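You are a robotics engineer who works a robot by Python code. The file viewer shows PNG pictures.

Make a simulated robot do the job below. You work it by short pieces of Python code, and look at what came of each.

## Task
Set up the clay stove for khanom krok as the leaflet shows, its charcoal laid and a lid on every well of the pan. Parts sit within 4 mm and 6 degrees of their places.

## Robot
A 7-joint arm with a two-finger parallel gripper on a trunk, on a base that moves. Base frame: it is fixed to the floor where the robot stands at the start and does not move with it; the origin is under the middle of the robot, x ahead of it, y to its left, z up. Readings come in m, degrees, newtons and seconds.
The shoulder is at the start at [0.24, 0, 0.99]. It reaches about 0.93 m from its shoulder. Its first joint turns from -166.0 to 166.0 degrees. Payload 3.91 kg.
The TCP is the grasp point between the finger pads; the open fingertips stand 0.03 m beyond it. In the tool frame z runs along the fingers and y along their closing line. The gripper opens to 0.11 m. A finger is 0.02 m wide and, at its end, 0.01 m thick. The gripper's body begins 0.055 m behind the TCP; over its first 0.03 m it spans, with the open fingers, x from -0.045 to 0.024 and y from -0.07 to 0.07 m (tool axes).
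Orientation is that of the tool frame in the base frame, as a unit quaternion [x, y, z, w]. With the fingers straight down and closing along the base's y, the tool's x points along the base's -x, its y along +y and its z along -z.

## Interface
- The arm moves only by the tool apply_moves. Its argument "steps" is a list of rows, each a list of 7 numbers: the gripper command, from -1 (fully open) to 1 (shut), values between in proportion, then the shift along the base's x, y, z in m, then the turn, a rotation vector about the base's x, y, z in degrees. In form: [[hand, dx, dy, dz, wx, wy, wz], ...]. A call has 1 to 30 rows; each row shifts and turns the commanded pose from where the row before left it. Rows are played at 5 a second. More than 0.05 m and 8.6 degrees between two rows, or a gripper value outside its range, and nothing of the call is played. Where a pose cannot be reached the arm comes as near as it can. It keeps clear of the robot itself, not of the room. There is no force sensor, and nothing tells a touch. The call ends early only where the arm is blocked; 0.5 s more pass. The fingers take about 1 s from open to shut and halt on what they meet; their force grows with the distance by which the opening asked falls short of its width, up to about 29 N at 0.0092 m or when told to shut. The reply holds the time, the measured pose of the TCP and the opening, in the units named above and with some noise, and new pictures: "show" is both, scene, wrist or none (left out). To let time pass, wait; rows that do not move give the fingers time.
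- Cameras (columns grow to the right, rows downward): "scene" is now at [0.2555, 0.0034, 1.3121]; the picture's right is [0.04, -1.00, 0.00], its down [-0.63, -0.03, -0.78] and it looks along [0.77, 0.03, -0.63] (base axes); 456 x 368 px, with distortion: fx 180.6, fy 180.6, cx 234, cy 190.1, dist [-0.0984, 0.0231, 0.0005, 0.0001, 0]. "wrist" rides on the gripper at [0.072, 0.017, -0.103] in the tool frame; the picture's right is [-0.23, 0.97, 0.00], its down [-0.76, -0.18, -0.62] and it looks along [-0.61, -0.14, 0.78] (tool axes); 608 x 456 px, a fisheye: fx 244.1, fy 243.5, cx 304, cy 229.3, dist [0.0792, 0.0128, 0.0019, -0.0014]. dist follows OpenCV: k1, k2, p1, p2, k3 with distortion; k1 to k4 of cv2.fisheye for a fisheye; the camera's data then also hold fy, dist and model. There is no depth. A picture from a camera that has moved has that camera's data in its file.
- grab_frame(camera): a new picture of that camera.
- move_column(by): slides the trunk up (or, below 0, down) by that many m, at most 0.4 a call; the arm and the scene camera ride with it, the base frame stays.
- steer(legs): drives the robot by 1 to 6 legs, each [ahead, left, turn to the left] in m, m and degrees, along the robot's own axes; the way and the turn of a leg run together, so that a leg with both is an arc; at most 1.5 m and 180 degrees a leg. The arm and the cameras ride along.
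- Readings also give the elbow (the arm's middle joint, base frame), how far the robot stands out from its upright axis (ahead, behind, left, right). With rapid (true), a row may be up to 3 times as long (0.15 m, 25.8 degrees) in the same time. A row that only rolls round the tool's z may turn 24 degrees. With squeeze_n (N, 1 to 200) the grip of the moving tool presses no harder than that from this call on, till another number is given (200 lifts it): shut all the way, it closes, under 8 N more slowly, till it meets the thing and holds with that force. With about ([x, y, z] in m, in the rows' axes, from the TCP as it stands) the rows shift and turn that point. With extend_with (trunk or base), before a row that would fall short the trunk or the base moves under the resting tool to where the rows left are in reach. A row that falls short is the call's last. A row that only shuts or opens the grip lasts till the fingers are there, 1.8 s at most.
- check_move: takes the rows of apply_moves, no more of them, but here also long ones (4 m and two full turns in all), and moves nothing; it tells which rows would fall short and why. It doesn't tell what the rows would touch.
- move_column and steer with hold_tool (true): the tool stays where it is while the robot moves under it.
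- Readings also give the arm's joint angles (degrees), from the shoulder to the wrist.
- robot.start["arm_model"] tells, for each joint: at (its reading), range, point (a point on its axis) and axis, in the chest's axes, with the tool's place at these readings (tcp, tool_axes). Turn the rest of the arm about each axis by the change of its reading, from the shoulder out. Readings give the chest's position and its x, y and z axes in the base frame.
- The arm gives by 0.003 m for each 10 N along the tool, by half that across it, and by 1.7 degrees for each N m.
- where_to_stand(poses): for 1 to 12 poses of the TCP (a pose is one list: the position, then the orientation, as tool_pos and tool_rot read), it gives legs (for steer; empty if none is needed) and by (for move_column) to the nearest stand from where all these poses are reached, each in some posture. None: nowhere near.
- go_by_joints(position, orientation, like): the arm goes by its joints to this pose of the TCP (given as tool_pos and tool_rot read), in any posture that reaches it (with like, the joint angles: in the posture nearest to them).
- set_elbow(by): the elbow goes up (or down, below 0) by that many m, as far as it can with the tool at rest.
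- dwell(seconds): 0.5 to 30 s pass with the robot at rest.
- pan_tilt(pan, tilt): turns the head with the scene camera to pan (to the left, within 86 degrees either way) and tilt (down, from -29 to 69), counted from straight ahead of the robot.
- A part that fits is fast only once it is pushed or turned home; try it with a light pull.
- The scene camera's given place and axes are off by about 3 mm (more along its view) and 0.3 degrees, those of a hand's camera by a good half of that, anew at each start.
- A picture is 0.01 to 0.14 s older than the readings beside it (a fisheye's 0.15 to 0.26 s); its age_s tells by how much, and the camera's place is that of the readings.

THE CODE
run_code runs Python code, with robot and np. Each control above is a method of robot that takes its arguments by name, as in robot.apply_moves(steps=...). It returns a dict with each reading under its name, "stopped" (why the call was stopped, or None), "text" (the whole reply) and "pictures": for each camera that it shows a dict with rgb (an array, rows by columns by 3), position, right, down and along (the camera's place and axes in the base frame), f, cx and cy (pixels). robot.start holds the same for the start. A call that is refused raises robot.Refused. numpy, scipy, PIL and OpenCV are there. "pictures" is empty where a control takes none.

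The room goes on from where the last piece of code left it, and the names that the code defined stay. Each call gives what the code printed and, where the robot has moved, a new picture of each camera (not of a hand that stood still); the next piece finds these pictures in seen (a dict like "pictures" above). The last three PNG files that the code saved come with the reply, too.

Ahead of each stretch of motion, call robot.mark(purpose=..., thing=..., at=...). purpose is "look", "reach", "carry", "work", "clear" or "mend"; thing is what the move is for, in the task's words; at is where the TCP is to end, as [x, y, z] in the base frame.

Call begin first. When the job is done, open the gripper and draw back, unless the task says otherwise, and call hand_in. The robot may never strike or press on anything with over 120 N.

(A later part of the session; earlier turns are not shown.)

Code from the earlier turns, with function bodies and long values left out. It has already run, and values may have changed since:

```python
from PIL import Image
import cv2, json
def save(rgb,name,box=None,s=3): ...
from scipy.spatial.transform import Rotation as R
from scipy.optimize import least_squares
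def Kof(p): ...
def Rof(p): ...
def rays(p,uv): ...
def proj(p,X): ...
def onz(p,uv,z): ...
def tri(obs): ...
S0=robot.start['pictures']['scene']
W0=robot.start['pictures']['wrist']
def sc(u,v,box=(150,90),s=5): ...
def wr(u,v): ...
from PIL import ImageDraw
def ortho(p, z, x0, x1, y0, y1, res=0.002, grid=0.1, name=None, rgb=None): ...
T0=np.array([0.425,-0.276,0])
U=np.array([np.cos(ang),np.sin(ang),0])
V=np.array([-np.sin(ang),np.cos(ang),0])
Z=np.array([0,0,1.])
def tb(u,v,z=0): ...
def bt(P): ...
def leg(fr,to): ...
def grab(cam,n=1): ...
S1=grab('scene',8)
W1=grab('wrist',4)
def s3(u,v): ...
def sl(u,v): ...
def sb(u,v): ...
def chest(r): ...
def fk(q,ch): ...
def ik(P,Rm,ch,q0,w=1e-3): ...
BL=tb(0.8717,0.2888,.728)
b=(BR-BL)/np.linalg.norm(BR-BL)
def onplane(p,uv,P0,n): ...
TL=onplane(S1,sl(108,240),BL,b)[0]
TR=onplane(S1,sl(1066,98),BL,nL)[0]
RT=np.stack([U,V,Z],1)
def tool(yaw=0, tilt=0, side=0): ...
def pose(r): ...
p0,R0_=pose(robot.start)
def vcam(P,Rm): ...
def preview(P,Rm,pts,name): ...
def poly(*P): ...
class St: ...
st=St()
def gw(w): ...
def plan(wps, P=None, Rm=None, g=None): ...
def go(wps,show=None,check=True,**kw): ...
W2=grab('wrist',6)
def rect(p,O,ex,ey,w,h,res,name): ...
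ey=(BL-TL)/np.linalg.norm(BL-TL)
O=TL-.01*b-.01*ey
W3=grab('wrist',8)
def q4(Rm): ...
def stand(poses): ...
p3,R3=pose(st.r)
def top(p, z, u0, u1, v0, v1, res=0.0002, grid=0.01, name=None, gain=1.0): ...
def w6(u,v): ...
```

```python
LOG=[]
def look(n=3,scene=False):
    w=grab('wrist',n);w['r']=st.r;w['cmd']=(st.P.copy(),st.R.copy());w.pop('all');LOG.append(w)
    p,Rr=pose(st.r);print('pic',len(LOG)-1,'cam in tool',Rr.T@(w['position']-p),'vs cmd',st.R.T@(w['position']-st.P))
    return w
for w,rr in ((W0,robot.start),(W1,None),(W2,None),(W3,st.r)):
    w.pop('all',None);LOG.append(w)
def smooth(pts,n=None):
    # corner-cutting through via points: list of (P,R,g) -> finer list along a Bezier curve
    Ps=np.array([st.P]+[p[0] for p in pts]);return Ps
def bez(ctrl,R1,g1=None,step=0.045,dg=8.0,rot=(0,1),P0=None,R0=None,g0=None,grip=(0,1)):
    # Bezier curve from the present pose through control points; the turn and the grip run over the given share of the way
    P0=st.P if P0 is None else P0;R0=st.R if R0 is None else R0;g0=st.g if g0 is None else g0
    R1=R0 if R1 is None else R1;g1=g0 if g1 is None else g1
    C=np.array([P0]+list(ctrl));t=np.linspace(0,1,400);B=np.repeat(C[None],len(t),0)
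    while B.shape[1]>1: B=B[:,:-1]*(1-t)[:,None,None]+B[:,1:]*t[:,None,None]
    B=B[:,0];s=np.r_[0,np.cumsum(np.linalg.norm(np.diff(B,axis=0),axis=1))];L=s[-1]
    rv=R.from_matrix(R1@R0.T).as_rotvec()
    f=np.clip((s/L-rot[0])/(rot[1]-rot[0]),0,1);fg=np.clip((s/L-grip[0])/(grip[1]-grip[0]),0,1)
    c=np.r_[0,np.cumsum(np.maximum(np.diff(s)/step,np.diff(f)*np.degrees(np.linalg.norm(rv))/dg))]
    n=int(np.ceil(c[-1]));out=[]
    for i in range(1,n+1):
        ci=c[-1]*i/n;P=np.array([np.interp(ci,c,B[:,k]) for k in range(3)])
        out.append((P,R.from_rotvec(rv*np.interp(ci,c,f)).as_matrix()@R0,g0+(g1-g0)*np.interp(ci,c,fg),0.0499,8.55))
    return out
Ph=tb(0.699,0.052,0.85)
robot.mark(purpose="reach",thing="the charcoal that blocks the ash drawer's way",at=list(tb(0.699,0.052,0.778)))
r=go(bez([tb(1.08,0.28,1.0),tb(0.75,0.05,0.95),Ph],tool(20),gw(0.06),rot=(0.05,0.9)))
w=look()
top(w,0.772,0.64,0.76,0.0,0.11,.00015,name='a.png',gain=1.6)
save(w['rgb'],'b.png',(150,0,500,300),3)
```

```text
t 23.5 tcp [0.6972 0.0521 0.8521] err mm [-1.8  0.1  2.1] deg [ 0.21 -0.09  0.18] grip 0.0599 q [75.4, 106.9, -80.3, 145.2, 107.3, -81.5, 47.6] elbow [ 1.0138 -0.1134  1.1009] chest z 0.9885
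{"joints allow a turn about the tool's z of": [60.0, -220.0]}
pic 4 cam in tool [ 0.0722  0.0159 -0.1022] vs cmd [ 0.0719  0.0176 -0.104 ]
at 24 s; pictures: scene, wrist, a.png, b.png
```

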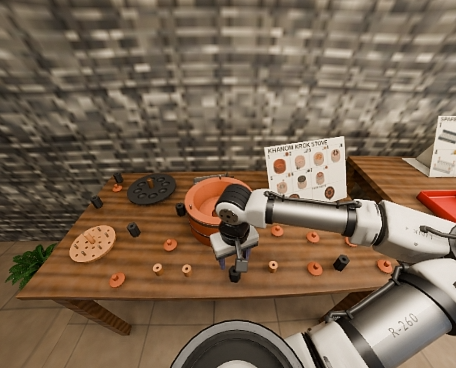

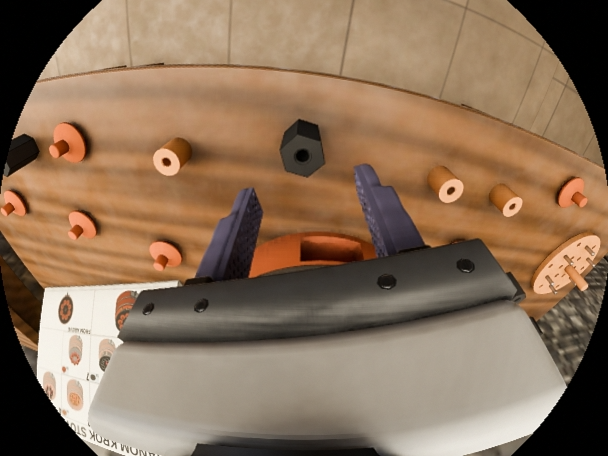

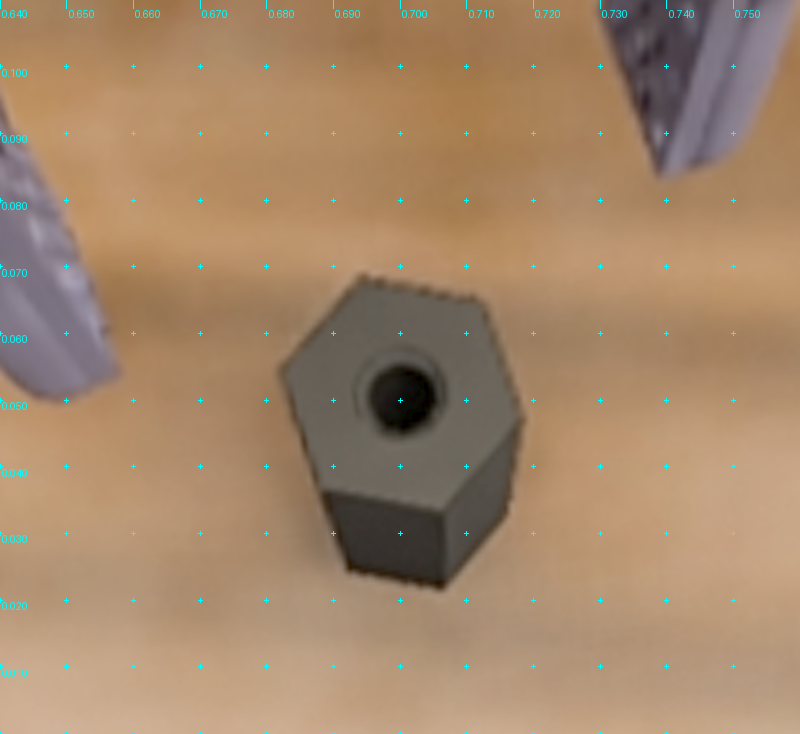

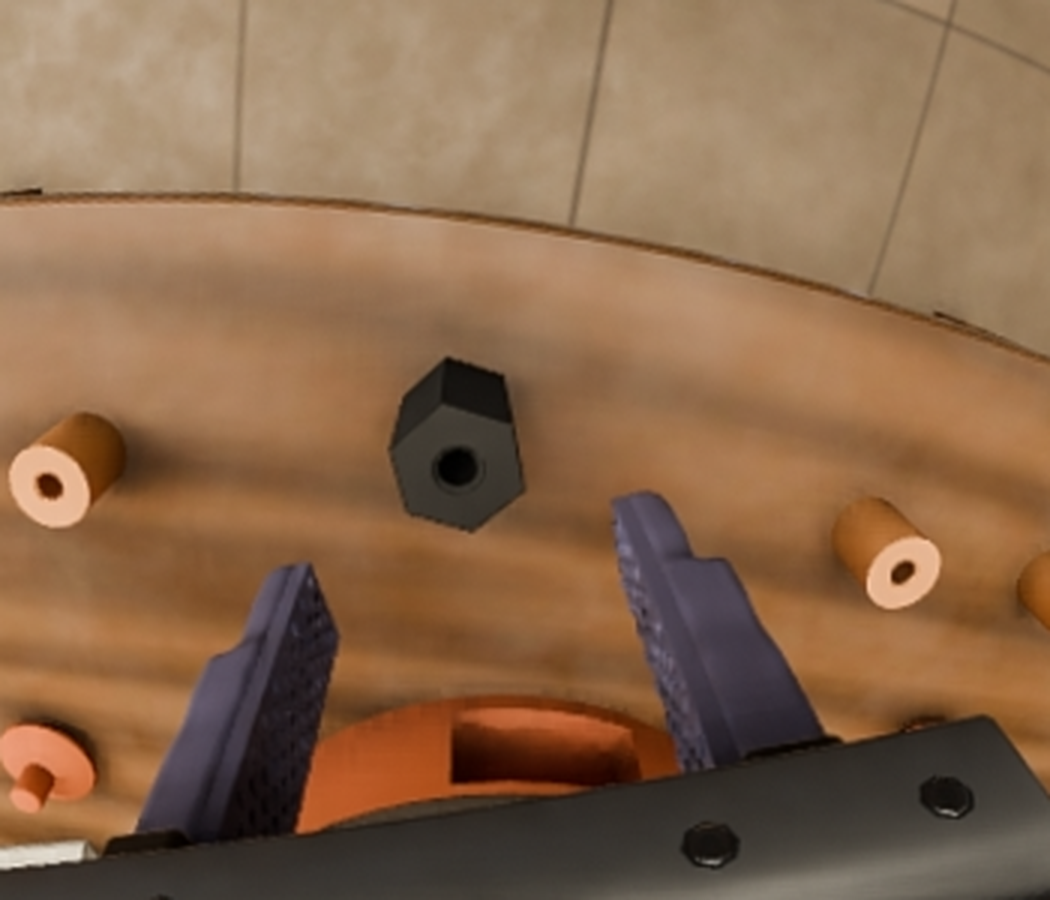

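```python
from scipy.ndimage import map_coordinates, gaussian_filter
def edges(p,X,Tn,rng=3.0,sig=0.6):
    if 'lin' not in p: p['lin']=gaussian_filter(p['rgb'].astype(float),(sig,sig,0))
    a=proj(p,X);t=proj(p,X+Tn*1e-4)-a;t/=np.linalg.norm(t,axis=1)[:,None];n=np.c_[-t[:,1],t[:,0]]
    s=np.arange(-rng-.5,rng+.51,.1);G=a[:,None,:]+s[None,:,None]*n[:,None,:]
    v=np.stack([np.mean([map_coordinates(p['lin'][...,c],[G[...,1]+k*t[:,None,1],G[...,0]+k*t[:,None,0]],order=3,prefilter=False,mode='nearest') for k in(-.7,0,.7)],0) for c in range(3)],-1)
    g=np.linalg.norm(v[:,10:]-v[:,:-10],axis=2);sm=s[5:-5];i=g.argmax(1)
    ok=(i>0)&(i<len(sm)-1)&(g.max(1)>4)&(a[:,0]>3)&(a[:,1]>3)&(a[:,0]<p['rgb'].shape[1]-3)&(a[:,1]<p['rgb'].shape[0]-3)
    return a+sm[i][:,None]*n,n,ok,g.max(1)
def fit(views,x0,free=None,rngs=(4,2.5,1.5,1.2),name=None,zoom=8,prior=None):
    # views: list of (picture, model); model(x,p) -> points, tangents in the base frame
    x=np.array(x0,float);free=list(range(len(x))) if free is None else free
    for rg in rngs:
        E=[edges(p,*m(x,p),rg) for p,m in views]
        def f(y):
            xx=x.copy();xx[free]=y
            res=np.concatenate([(((proj(p,m(xx,p)[0])-e[0])*e[1]).sum(1))[e[2]] for (p,m),e in zip(views,E)])
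            return res
        s=least_squares(f,x[free],loss='cauchy',f_scale=0.35,x_scale='jac');x[free]=s.x
    rms=np.median(np.abs(s.fun))
    if name:
        ims=[]
        for (p,m),e in zip(views,E):
            a=proj(p,m(x,p)[0]);x0_,y0_=np.maximum(np.floor(a.min(0))-10,0).astype(int);x1_,y1_=(np.ceil(a.max(0))+10).astype(int)
            z=max(1,min(zoom,int(900/max(x1_-x0_,y1_-y0_))))
            im=(255*(p['rgb']/255.)**.75).astype(np.uint8)
            I=Image.fromarray(im).crop((x0_,y0_,x1_,y1_));I=I.resize((I.width*z,I.height*z),Image.BICUBIC);d=ImageDraw.Draw(I)
            for q in a:
                X_,Y_=(q-[x0_,y0_]+.5)*z;d.ellipse([X_-1,Y_-1,X_+1,Y_+1],fill=(0,255,0))
            ims.append(I)
        Wd=sum(i.width for i in ims);I=Image.new('RGB',(Wd,max(i.height for i in ims)));o=0
        for i in ims:I.paste(i,(o,0));o+=i.width
        I.save(name)
    return x,round(float(rms),2),len(s.fun)
def dirv(a): a=np.radians(np.asarray(a,float));return np.cos(a)[...,None]*U+np.sin(a)[...,None]*V
def seg(A,B,n=6,m=0.12):
    t=np.linspace(m,1-m,n)[:,None];return A+(B-A)*t,np.repeat([(B-A)/np.linalg.norm(B-A)],n,0)
def circ(C,rad,a0=0,a1=360,n=24):
    a=np.linspace(a0,a1,n,endpoint=False);return C+rad*dirv(a),dirv(a+90)
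def cat(L): return np.concatenate([l[0] for l in L]),np.concatenate([l[1] for l in L])
def hexm(vis):
    def m(x,p):
        u,v,zt,a,rad,zb=x;C=tb(u,v,zt);Vx=C+rad*dirv(a+30+60*np.arange(7));D=Z*(zb-zt)
        L=[seg(Vx[i],Vx[i+1]) for i in range(6)]
        for i in vis: L.append(seg(Vx[i]+D,Vx[i+1]+D))
        for i in set(vis)^set((j+1)%6 for j in vis): L.append(seg(Vx[i],Vx[i]+D))
        return cat(L)
    return m
def hexv(p,x):
    C=tb(x[0],x[1],x[5]);d=p['position']-C;N=dirv(x[3]+60+60*np.arange(6))
    return (p,hexm([i for i in range(6) if (d@N[i]-0.016)/np.linalg.norm(d)>0.08]))
x0=[0.7,0.051,0.772,20,0.018,0.728]
print(fit([hexv(LOG[4],x0),hexv(W1,x0)],x0,name='a.png'))
print(fit([hexv(LOG[4],x0)],x0,free=[0,1,3,4,5]))
```

```text
(array([ 0.7   ,  0.0508,  0.7739, 19.6126,  0.0189,  0.7239]), 0.19, 119)
(array([ 0.7   ,  0.0513,  0.772 , 18.8583,  0.0189,  0.7211]), 0.13, 59)
at 24 s; pictures: a.png
```

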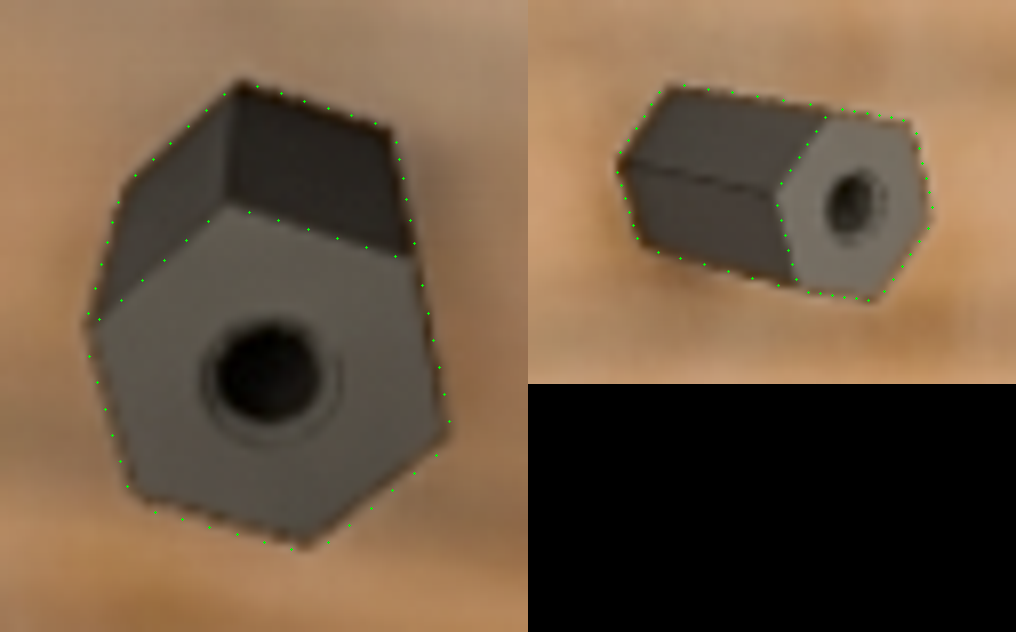

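```python
CPN=np.array([0.072,0.017,-0.103])
def tp(w):
    Rm=Rof(w)@CRN.T;return w['position']-Rm@CPN,Rm
CRN=np.mean([R0_.T@Rof(W0),R3.T@Rof(W3),pose(st.r)[1].T@Rof(LOG[4])],0);u_,s_,vt_=np.linalg.svd(CRN);CRN=u_@vt_;print(CRN)
def sync(w):
    P,Rm=tp(w);print('sync mm',np.round((P-st.P)@RT*1000,1),'deg',np.round(np.degrees(R.from_matrix(Rm@st.R.T).as_rotvec())@RT,2));st.P,st.R=P,Rm
sync(LOG[4])
Pg=tb(0.700,0.051,0.782)
r=go([(tb(0.700,0.051,0.812),tool(19.5),None),(Pg,None,None,0.03),(None,None,1.0)],squeeze_n=15)
w=look()
save(w['rgb'],'b.png',(200,100,420,300),4)
```

```text
[[-0.2277 -0.7611 -0.6074]
 [ 0.9737 -0.1781 -0.1419]
 [-0.0001 -0.6237  0.7816]]
sync mm [-0.5  0.4  1.4] deg [ 0.3  -0.13  0.14]
t 26.0 tcp [0.6993 0.0526 0.7824] err mm [-0.7  1.6  0.4] deg [-0.36  0.04 -0.38] grip 0.0323 q [72.5, 103.2, -94.3, 146.3, 94.1, -76.7, 51.5] elbow [ 1.0191 -0.0985  1.0668] chest z 0.9885
{"joints allow a turn about the tool's z of": [120.0, -220.0]}
pic 5 cam in tool [ 0.0719  0.0171 -0.1037] vs cmd [ 0.0693  0.0174 -0.1046]
at 26 s; pictures: scene, wrist, b.png
```

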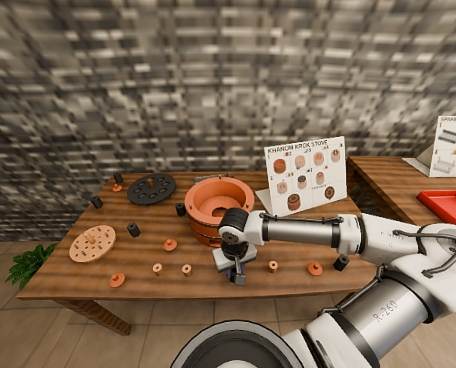

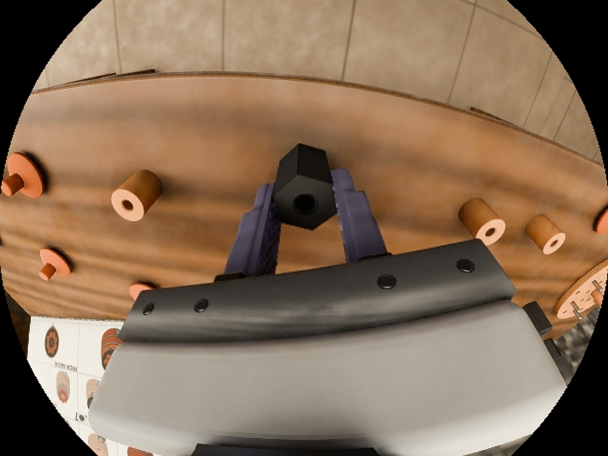

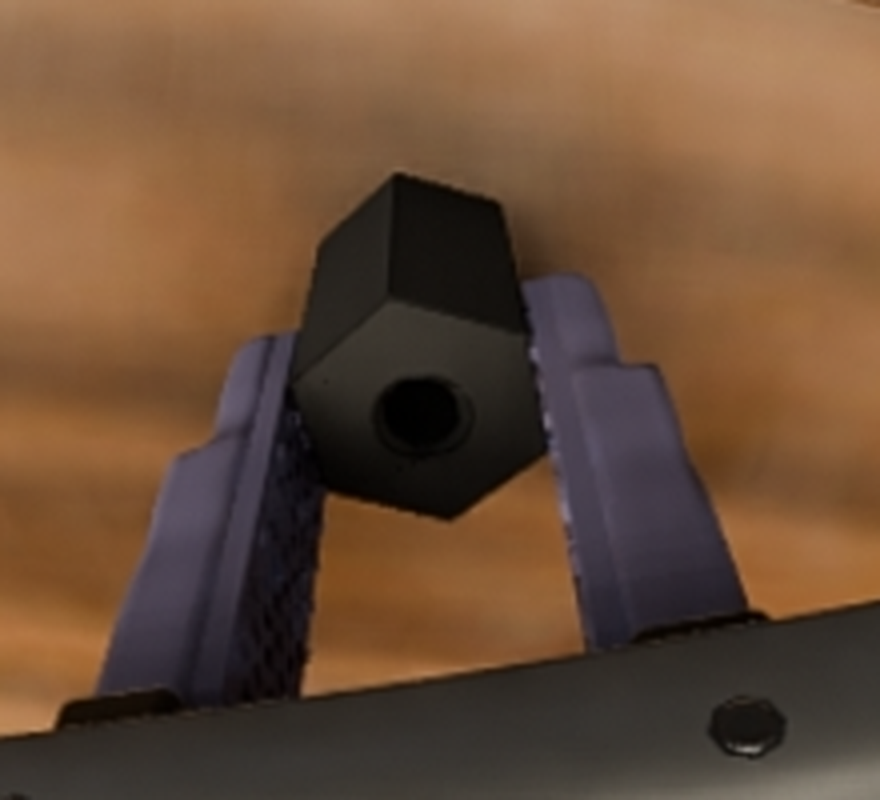

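```python
x0=[0.7,0.051,0.774,19.5,0.0189,0.724]
xa=fit([hexv(LOG[5],x0)],x0,free=[0,1,2,3,5],name='a.png');print(xa)
print(fit([hexv(LOG[4],x0)],x0,free=[0,1,2,3,5]))
print(fit([hexv(LOG[5],x0),hexv(LOG[4],x0)],x0))
P,Rm=tp(LOG[5]);print('tool',bt(P),'coal top in tool',Rm.T@(tb(*xa[0][:3])-P))
robot.mark(purpose="carry",thing="the charcoal that blocks the ash drawer's way",at=list(tb(0.744,0.058,0.782)))
r=go([(tb(0.703,0.0515,0.792),None,None),(tb(0.741,0.0575,0.792),None,None),(tb(0.744,0.058,0.782),None,None,0.006)])
robot.mark(purpose="clear",thing="the charcoal",at=list(tb(0.744,0.058,0.86)))
r=go([(None,None,gw(0.052))])
w=look()
```

```text
(array([ 0.6984,  0.0521,  0.7721, 18.4976,  0.0189,  0.7199]), 0.19, 57)
(array([ 0.7001,  0.0512,  0.7722, 18.8658,  0.0189,  0.7215]), 0.18, 59)
(array([ 0.7002,  0.0505,  0.774 , 18.8647,  0.0186,  0.7234]), 0.14, 80)
tool [0.6992 0.0529 0.7832] coal top in tool [0.0004 0.001  0.0112]
t 27.2 tcp [0.7453 0.0573 0.7819] err mm [ 1.3 -0.7 -0.1] deg [-0.36  0.04 -0.38] grip 0.0322 q [80.4, 102.8, -94.7, 144.1, 94.1, -77.1, 41.5] elbow [ 1.0343 -0.1427  1.0636] chest z 0.9893
{"joints allow a turn about the tool's z of": [130.0, -210.0]}
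t 28.0 tcp [0.7433 0.0608 0.7806] err mm [-0.7  2.8 -1.4] deg [-0.3  -0.11 -0.38] grip 0.0524 q [80.3, 102.7, -94.8, 144.1, 93.9, -77.1, 41.6] elbow [ 1.0317 -0.1406  1.065 ] chest z 0.9892
{"joints allow a turn about the tool's z of": [130.0, -210.0]}
pic 6 cam in tool [ 0.0733  0.0167 -0.1042] vs cmd [ 0.0697  0.0169 -0.1032]
at 28 s; pictures: scene, wrist, a.png
```

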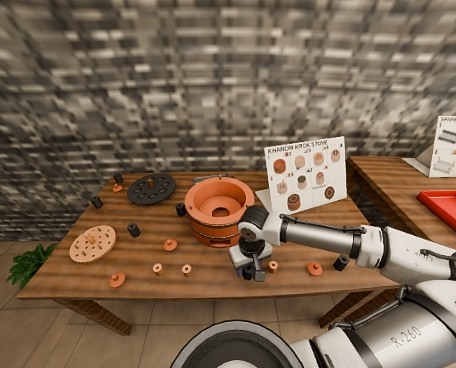

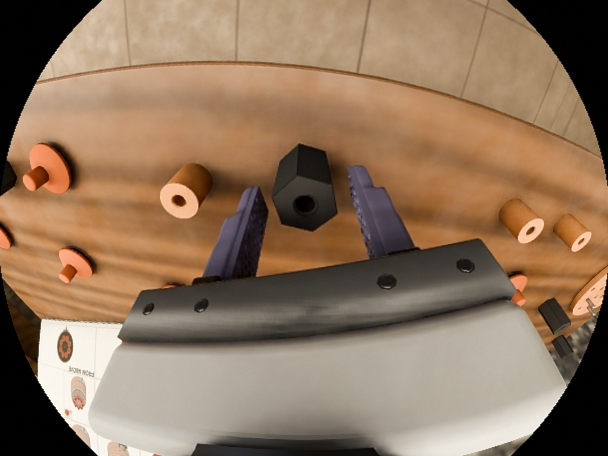

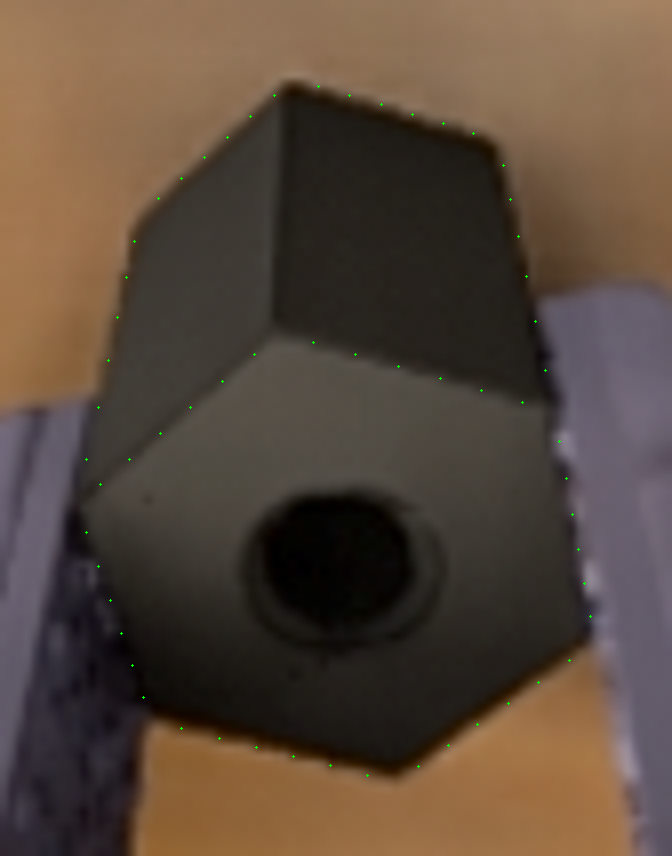

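```python
x0=[0.744,0.058,0.774,19,0.0186,0.724]
COAL_A=fit([hexv(LOG[6],x0)],x0,free=[0,1,2,3,5]);print(COAL_A)
print('legs',bt(onz(S1,[s3(392,1003),s3(360,1006),s3(961,985),s3(990,985)],0)))
def refresh(out):
    st.r=out;w=grab('wrist',1);st.P,st.R=tp(w)
    x,y,h=out['robot x, y, heading']
    print('t',out['clock'],out['stopped'],'base',bt([x,y,0])[:2],round(h-68.2,1),'tcp',bt(st.P),'q',out['joint angles'],'elbow',bt(out['elbow']),'chest z',out['chest position'][2],{k:out[k] for k in out if k not in robot.start})
def drive(u,v,h=0,**kw):
    g=tb(u,v);out=robot.steer(legs=[leg(st.r['robot x, y, heading'],[g[0],g[1],68.2+h])],**kw);refresh(out);return out
refresh(robot.move_column(by=0.165))
robot.mark(purpose="reach",thing="the ash drawer",at=list(tb(0.71,0.565,0.765)))
r=drive(0.43,-0.19,0)
S3=grab('scene',4);w=look()
save(S3['rgb'],'a.png',None,3)
```

```text
(array([ 0.7431,  0.0572,  0.7745, 18.5111,  0.0186,  0.724 ]), 0.21, 60)
legs [[0.0697 0.0239 0.    ]
 [0.0057 0.0182 0.    ]
 [1.2254 0.0185 0.    ]
 [1.2858 0.0137 0.    ]]
t 30.8 None base [ 0.6777 -0.4607] -2.2 tcp [0.7442 0.0599 0.9475] q [80.3, 102.7, -95.0, 144.2, 93.8, -76.9, 41.6] elbow [ 1.0347 -0.1392  1.2326] chest z 1.155 {}
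t 33.6 None base [ 0.4354 -0.1892] -0.6 tcp [0.4825 0.3357 0.947 ] q [80.4, 102.8, -94.8, 144.2, 93.9, -77.0, 41.6] elbow [0.7772 0.1405 1.2327] chest z 1.1535 {}
pic 7 cam in tool [ 0.0708  0.0157 -0.104 ] vs cmd [ 0.072  0.017 -0.103]
at 34 s; pictures: scene, wrist, a.png
```

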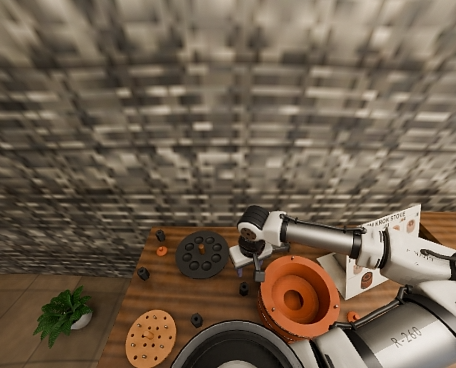

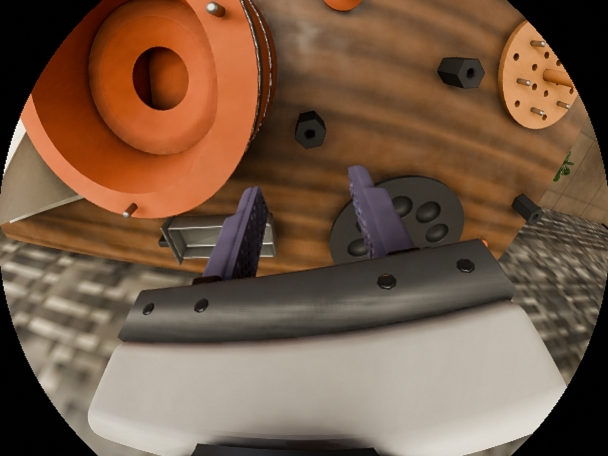

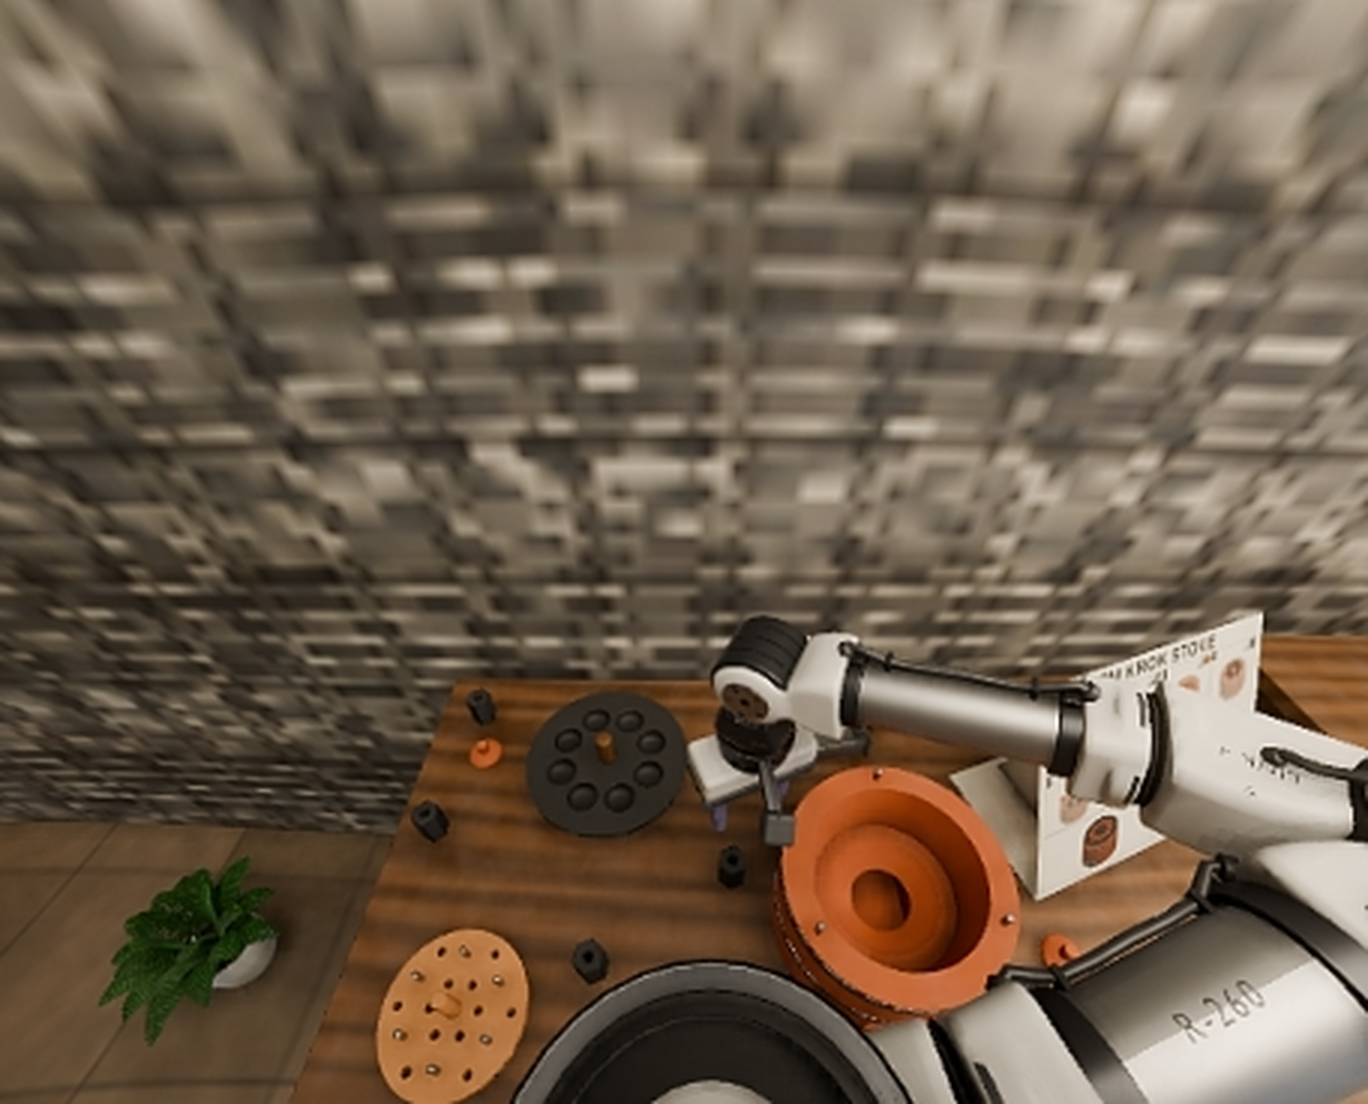

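```python
w=LOG[7]
def savg(rgb,name,box,s,g=1.4): save((255*(rgb/255.)**(1/g)).astype(np.uint8),name,box,s)
savg(w['rgb'],'a.png',(145,195,295,280),9)
save(w['rgb'],'b.png',(10,0,290,230),4.5)
top(w,0.75,0.46,0.76,0.46,0.68,.00025,grid=.02,name='c.png',gain=1.4)
```

```text
at 34 s; pictures: a.png, b.png, c.png
```

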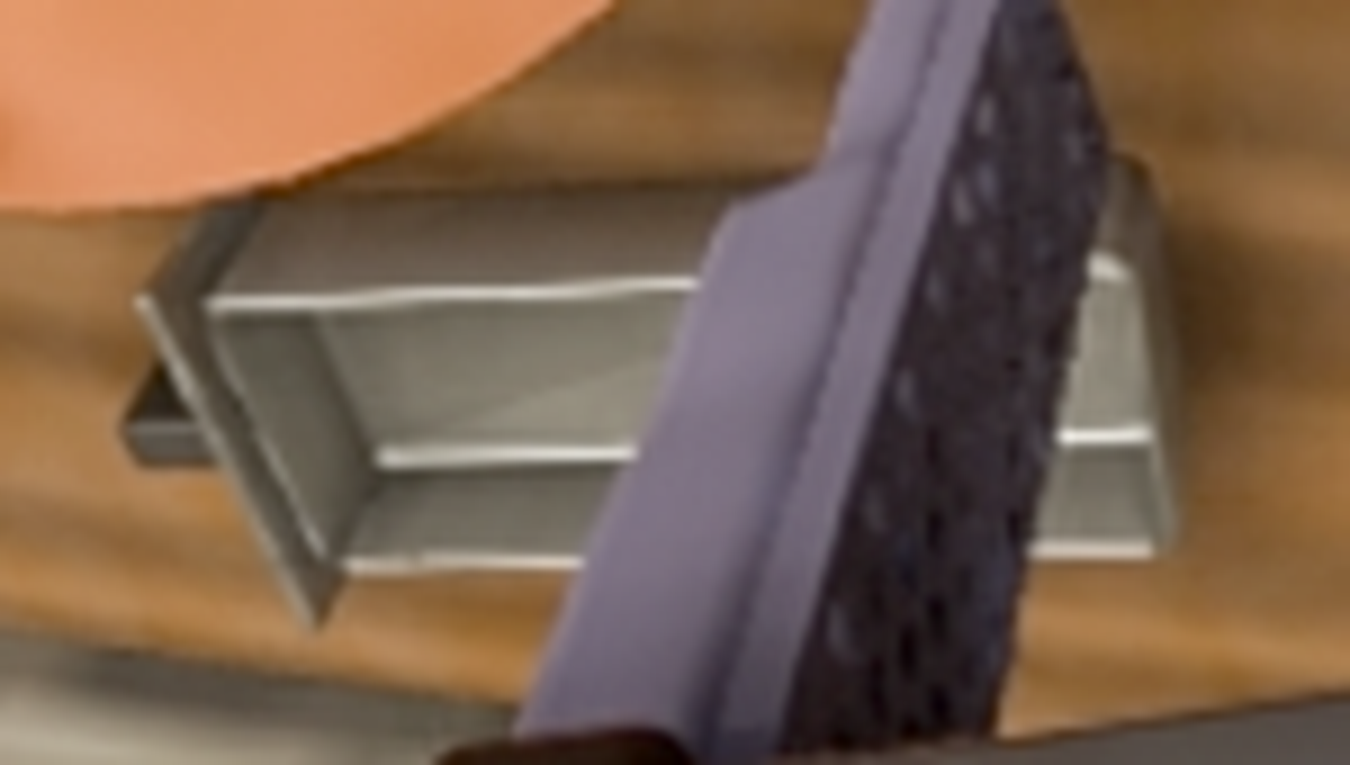

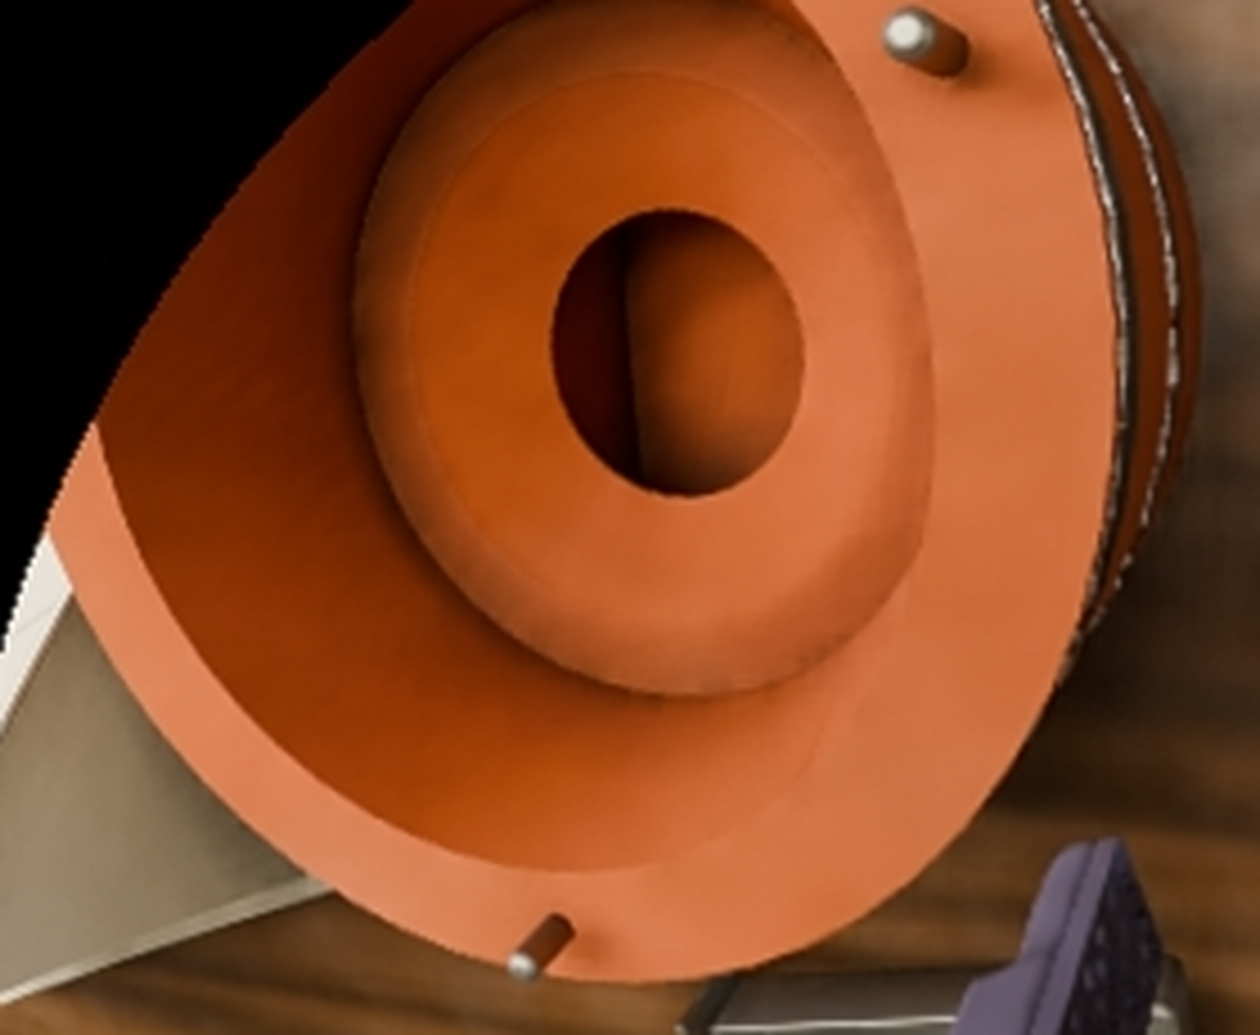

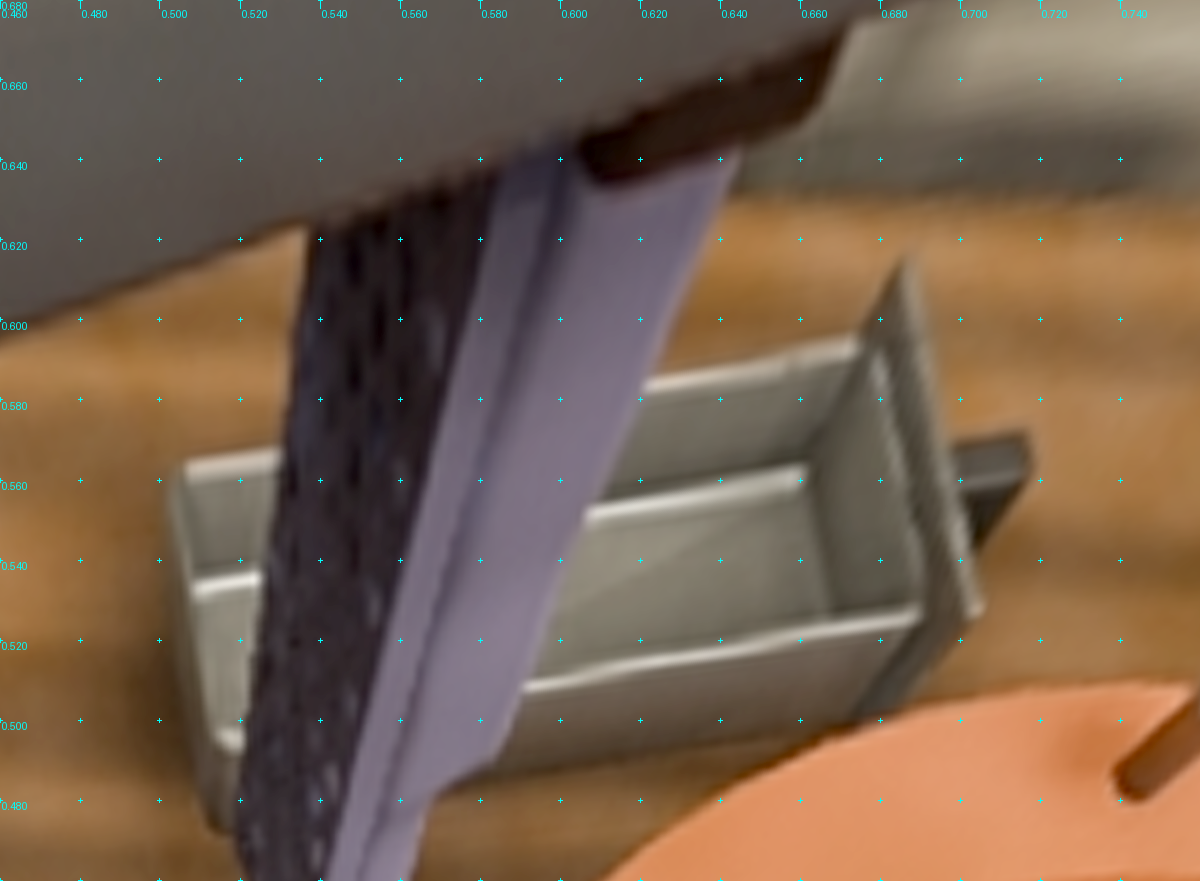

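```python
def w45(u,v): return sc(u,v,(10,0),4.5)
for n,a,c in [('pinL',w45(908,35),w6(987,565)),('pinB',w45(522,965),w6(550,1043))]:
    X,e=tri([(LOG[7],a),(W1,c)]);print(n,bt(X),e)
def m7(x,p):
    u,v,zr,ro,ri=x[:5]
    return cat([circ(tb(u,v,zr),ro,62,130,14),circ(tb(u,v,zr),ri,65,110,10),circ(tb(u,v,zr),ri,175,215,10)])
def m1(x,p):
    u,v,zr,ro,ri=x[:5]
    return cat([circ(tb(u,v,zr),ro,130,235,18),circ(tb(u,v,zr),ri,120,330,34)])
print(fit([(LOG[7],m7),(W1,m1)],[0.6527,0.289,0.86,0.13,0.097],name='a.png',rngs=(5,3,2,1.2)))
def mh(x,p): return circ(tb(x[0],x[1],x[2]),x[3],n=40)
def mf(x,p): return circ(tb(x[0],x[1],x[2]),x[3],-30,110,n=30)
# circles on the stove's axis from the one picture
for nm,pts in (('hole',[(552,345),(670,209),(804,360),(690,497),(600,452),(760,250)]),('floor',[(354,310),(400,125),(470,30),(395,500),(520,640),(700,693),(830,655)]),('seat',[(414,320),(470,160),(640,72),(800,130),(470,520)])):
    uv=np.array([w45(*q) for q in pts])
    def f(y):
        Q=bt(onz(LOG[7],uv,y[0]));return np.hypot(Q[:,0]-0.6527,Q[:,1]-0.289)-y[1]
    s=least_squares(f,[0.79,0.05]);print(nm,s.x,s.fun*1000)
savg(LOG[4]['rgb'],'b.png',(270,220,390,275),10)
```

```text
pinL [0.553  0.2339 0.8779] [array([ 0., -0.]), array([-0.,  0.])]
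pinB [0.6519 0.4035 0.8767] [array([-0.2,  0.4]), array([ 0. , -0.2])]
(array([0.6499, 0.2902, 0.862 , 0.1272, 0.0971]), 0.1, 84)
hole [0.7693 0.0359] [-0.0893 -0.795   0.3667  1.7148 -0.5817 -0.6155]
floor [0.7862 0.0875] [-1.2902 -0.489   1.6788  0.7593  0.1701 -0.4696 -0.3594]
seat [0.7876 0.0662] [-0.8822 -1.3726 -0.7916  0.8821  2.1643]
at 34 s; pictures: a.png, b.png
```

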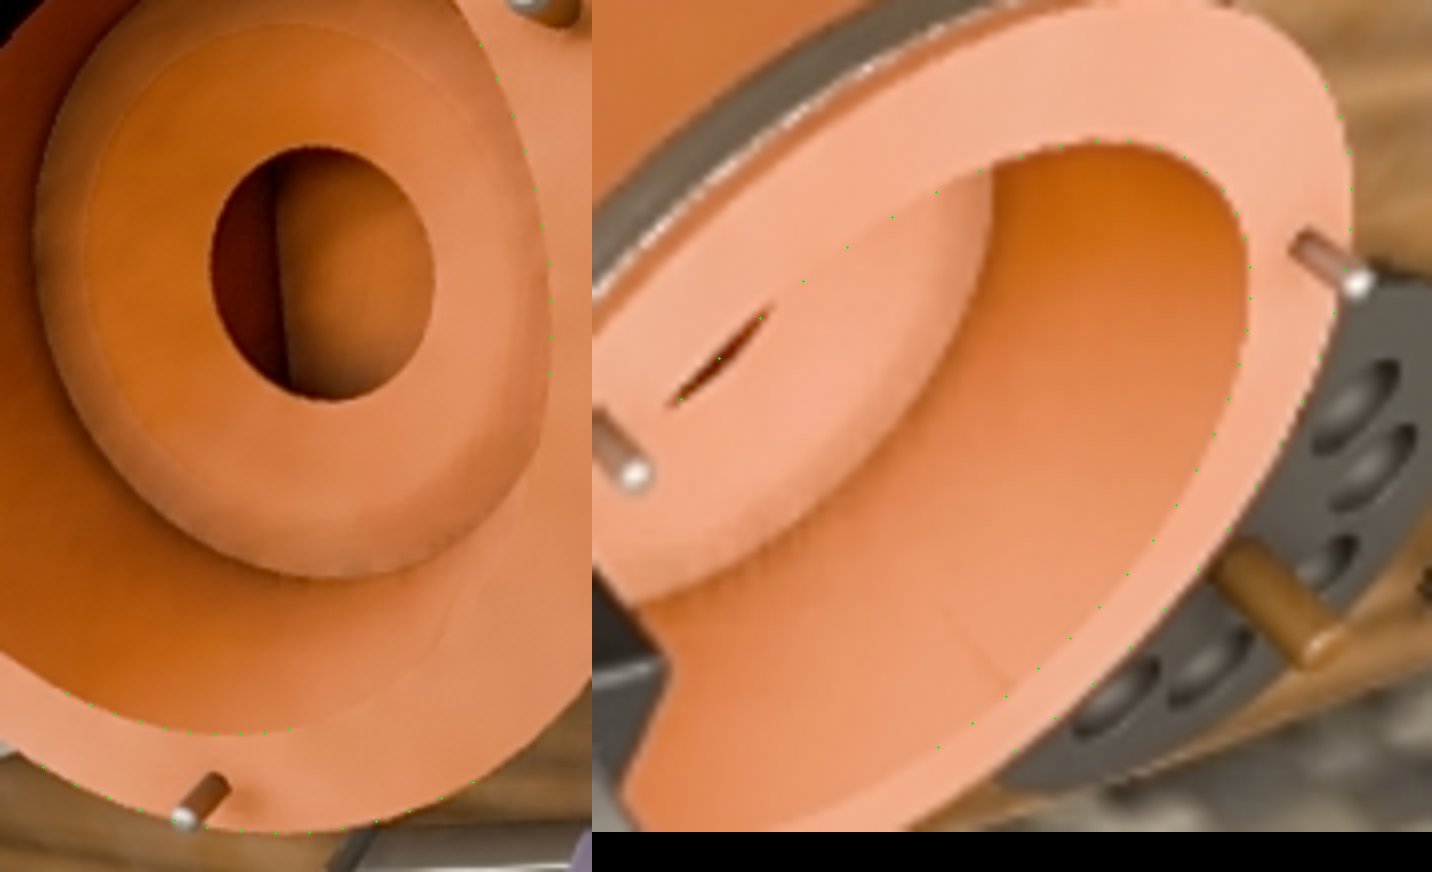

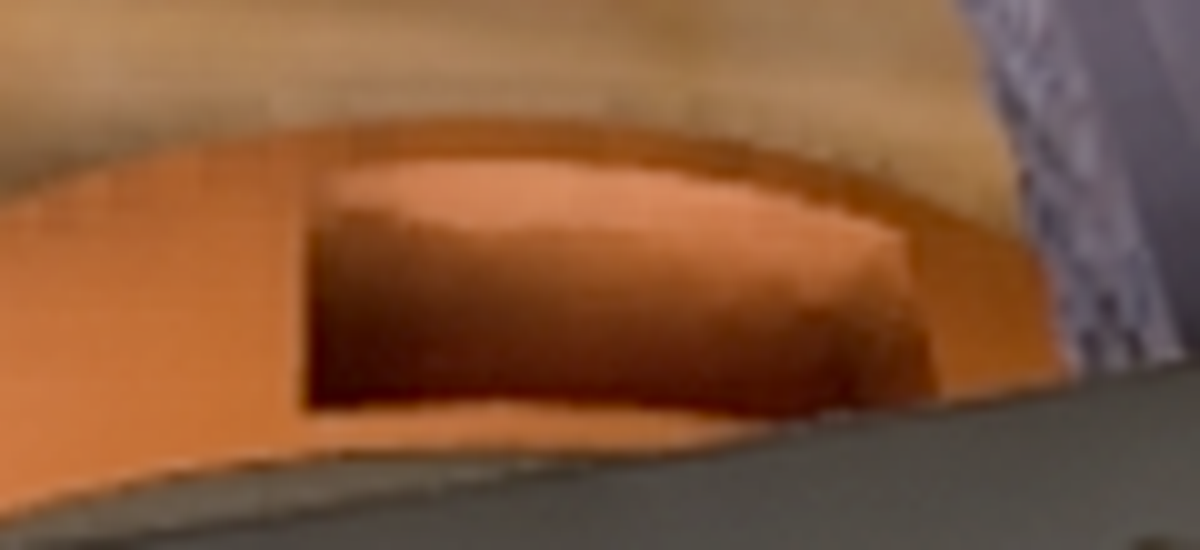

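```python
SC=np.array([0.6499,0.2902])
def oncyl(p,uv,rad,c=None):
    c=SC if c is None else c
    d=rays(p,uv)@RT;o=bt(p['position']);oc=o[:2]-c
    A=(d[:,:2]**2).sum(1);B=2*d[:,:2]@oc;C=oc@oc-rad**2;t=(-B-np.sqrt(B*B-4*A*C))/(2*A)
    return o+d*t[:,None]
def b10(u,v): return sc(u,v,(270,220),10)
print(oncyl(LOG[4],[b10(*q) for q in [(300,131),(480,117),(700,138),(900,192),(500,159),(700,180),(312,178),(905,233),(304,410),(305,300),(500,398),(700,408),(938,390),(920,310)]],0.127))
print(oncyl(W1,[w6(*q) for q in [(366,192),(558,166),(445,245),(460,168),(470,150),(300,218),(620,205)]],0.127))
# arm clearance to the leaflet
def segd(A,B,Pts):
    d=B-A;t=np.clip((Pts-A)@d/(d@d),0,1);return np.linalg.norm(Pts-A-t[:,None]*d,axis=1).min()
LP=np.array([TL+s*(TR-TL)+t*(BL-TL) for s in np.linspace(0,1,30) for t in np.linspace(0,1,20)])
def sim(wps,q=None,verbose=True):
    q=st.r['joint angles'] if q is None else q;ch=chest(st.r)
    for w in wps:
        q,e,ea=ik(w[0],w[1],ch,q);p,Rt,pts=fk(q,ch)
        if verbose: print(bt(w[0]),np.round(q),'err %.3f'%e,'elbow',bt(pts[3]),'leaflet: fore %.3f wrist %.3f'%(segd(pts[3],pts[5],LP),segd(pts[5],p,LP)))
    return q
Rd=tool(100,22);tabc=tb(0.705,0.564,0.742);Pg=tabc-Rd[:,2]*0.019;Ph=Pg-Rd[:,2]*0.07
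wp=bez([tb(0.6,0.5,0.97),tb(0.74,0.57,0.95),Ph],Rd,gw(0.04),rot=(0,0.8))
sim(wp+[(Pg,Rd)]);print(robot.check_move(steps=plan(wp+[(Pg,Rd,None)])[0])['text'])
```

```text
[[0.6898 0.1696 0.7226]
 [0.6682 0.1645 0.7228]
 [0.6409 0.1635 0.724 ]
 [0.6139 0.1684 0.7249]
 [0.6662 0.1642 0.7308]
 [0.6418 0.1635 0.7321]
 [0.6883 0.1691 0.7318]
 [0.6148 0.1682 0.733 ]
 [0.6887 0.1693 0.7703]
 [0.6888 0.1693 0.753 ]
 [0.668  0.1645 0.7707]
 [0.6461 0.1633 0.7709]
 [0.6157 0.1679 0.7605]
 [0.6154 0.168  0.747 ]]
[[0.6848 0.1681 0.7305]
 [0.6098 0.1697 0.7303]
 [0.6863 0.1685 0.7704]
 [0.6535 0.1633 0.7345]
 [0.6397 0.1636 0.7223]
 [0.7044 0.1755 0.7254]
 [0.6176 0.1674 0.7662]]
[0.5005 0.3599 0.9501] [ 82. 101. -94. 140.  95. -77.  28.] err 0.000 elbow [0.7816 0.1315 1.2222] leaflet: fore 0.330 wrist 0.334
[0.5195 0.3836 0.9527] [ 83. 100. -93. 135.  96. -77.  15.] err 0.000 elbow [0.785  0.1245 1.2124] leaflet: fore 0.314 wrist 0.309
[0.5393 0.4066 0.9544] [ 84.  98. -93. 129.  97. -77.   2.] err 0.000 elbow [0.7873 0.1212 1.2015] leaflet: fore 0.294 wrist 0.285
[0.5599 0.4289 0.9552] [ 84.  96. -92. 124.  99. -78. -11.] err 0.000 elbow [0.7887 0.1215 1.1899] leaflet: fore 0.273 wrist 0.261
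[0.5813 0.4505 0.9549] [ 83.  94. -92. 118. 100. -79. -24.] err 0.000 elbow [0.7889 0.1252 1.178 ] leaflet: fore 0.251 wrist 0.237
[0.6034 0.4713 0.9531] [ 82.  92. -92. 111. 102. -80. -36.] err 0.000 elbow [0.788  0.1322 1.1663] leaflet: fore 0.228 wrist 0.215
[0.6261 0.4911 0.9495] [ 80.  90. -91. 104. 103. -82. -49.] err 0.000 elbow [0.7858 0.1423 1.1549] leaflet: fore 0.206 wrist 0.194
[0.6492 0.5099 0.9434] [ 78.  89. -91.  96. 104. -84. -61.] err 0.000 elbow [0.782  0.1553 1.1441] leaflet: fore 0.184 wrist 0.177
[0.6723 0.5274 0.9341] [ 76.  87. -90.  88. 105. -87. -74.] err 0.000 elbow [0.7763 0.171  1.1336] leaflet: fore 0.163 wrist 0.163
[0.6945 0.5429 0.9205] [ 73.  85. -90.  79. 106. -89. -87.] err 0.000 elbow [0.7685 0.1893 1.1231] leaflet: fore 0.143 wrist 0.154
[0.7143 0.5557 0.9012] [  69.   83.  -90.   70.  106.  -91. -100.] err 0.000 elbow [0.7582 0.2093 1.1118] leaflet: fore 0.122 wrist 0.151
[0.7326 0.5667 0.8657] [  66.   81.  -92.   62.  104.  -90. -105.] err 0.000 elbow [0.747  0.2259 1.0963] leaflet: fore 0.095 wrist 0.150
[0.7378 0.5698 0.8245] [  64.   78.  -93.   57.  103.  -88. -109.] err 0.000 elbow [0.7375 0.235  1.077 ] leaflet: fore 0.069 wrist 0.150
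[0.712  0.5652 0.7596] [  63.   73.  -96.   57.  100.  -82. -108.] err 0.000 elbow [0.7274 0.2346 1.0439] leaflet: fore 0.065 wrist 0.157
every row is in reach
at 34 s; pictures: scene, wrist
```

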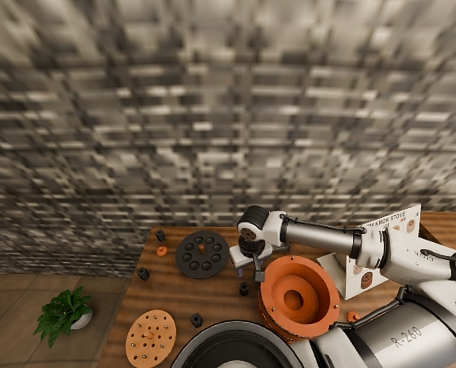

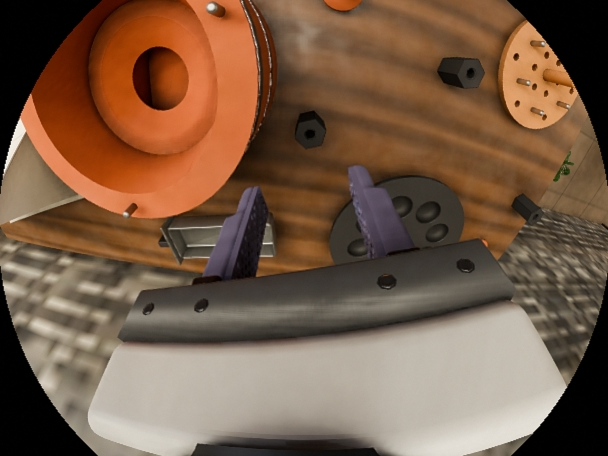

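```python
wp=bez([tb(0.6,0.5,0.97),tb(0.715,0.565,0.95),tb(0.728,0.567,0.89)],Rd,gw(0.04),rot=(0,0.92))
r=go(wp)
p,Rt,pts=fk(r['joint angles'],chest(r));print(segd(pts[3],pts[5],LP))
w=look()
savg(w['rgb'],'a.png',(180,60,440,290),5)
```

```text
t 37.1 tcp [0.7273 0.5661 0.8881] err mm [-0.7 -0.9 -1.9] deg [-0.05  0.25 -0.13] grip 0.0395 q [66.6, 83.3, -91.6, 64.2, 106.2, -90.7, -103.0] elbow [0.7497 0.2218 1.1076] chest z 1.15
{"joints allow a turn about the tool's z of": [290.0, -70.0]}
0.11085779339106812
pic 8 cam in tool [ 0.0723  0.0153 -0.1035] vs cmd [ 0.0727  0.0163 -0.1011]
at 37 s; pictures: scene, wrist, a.png
```

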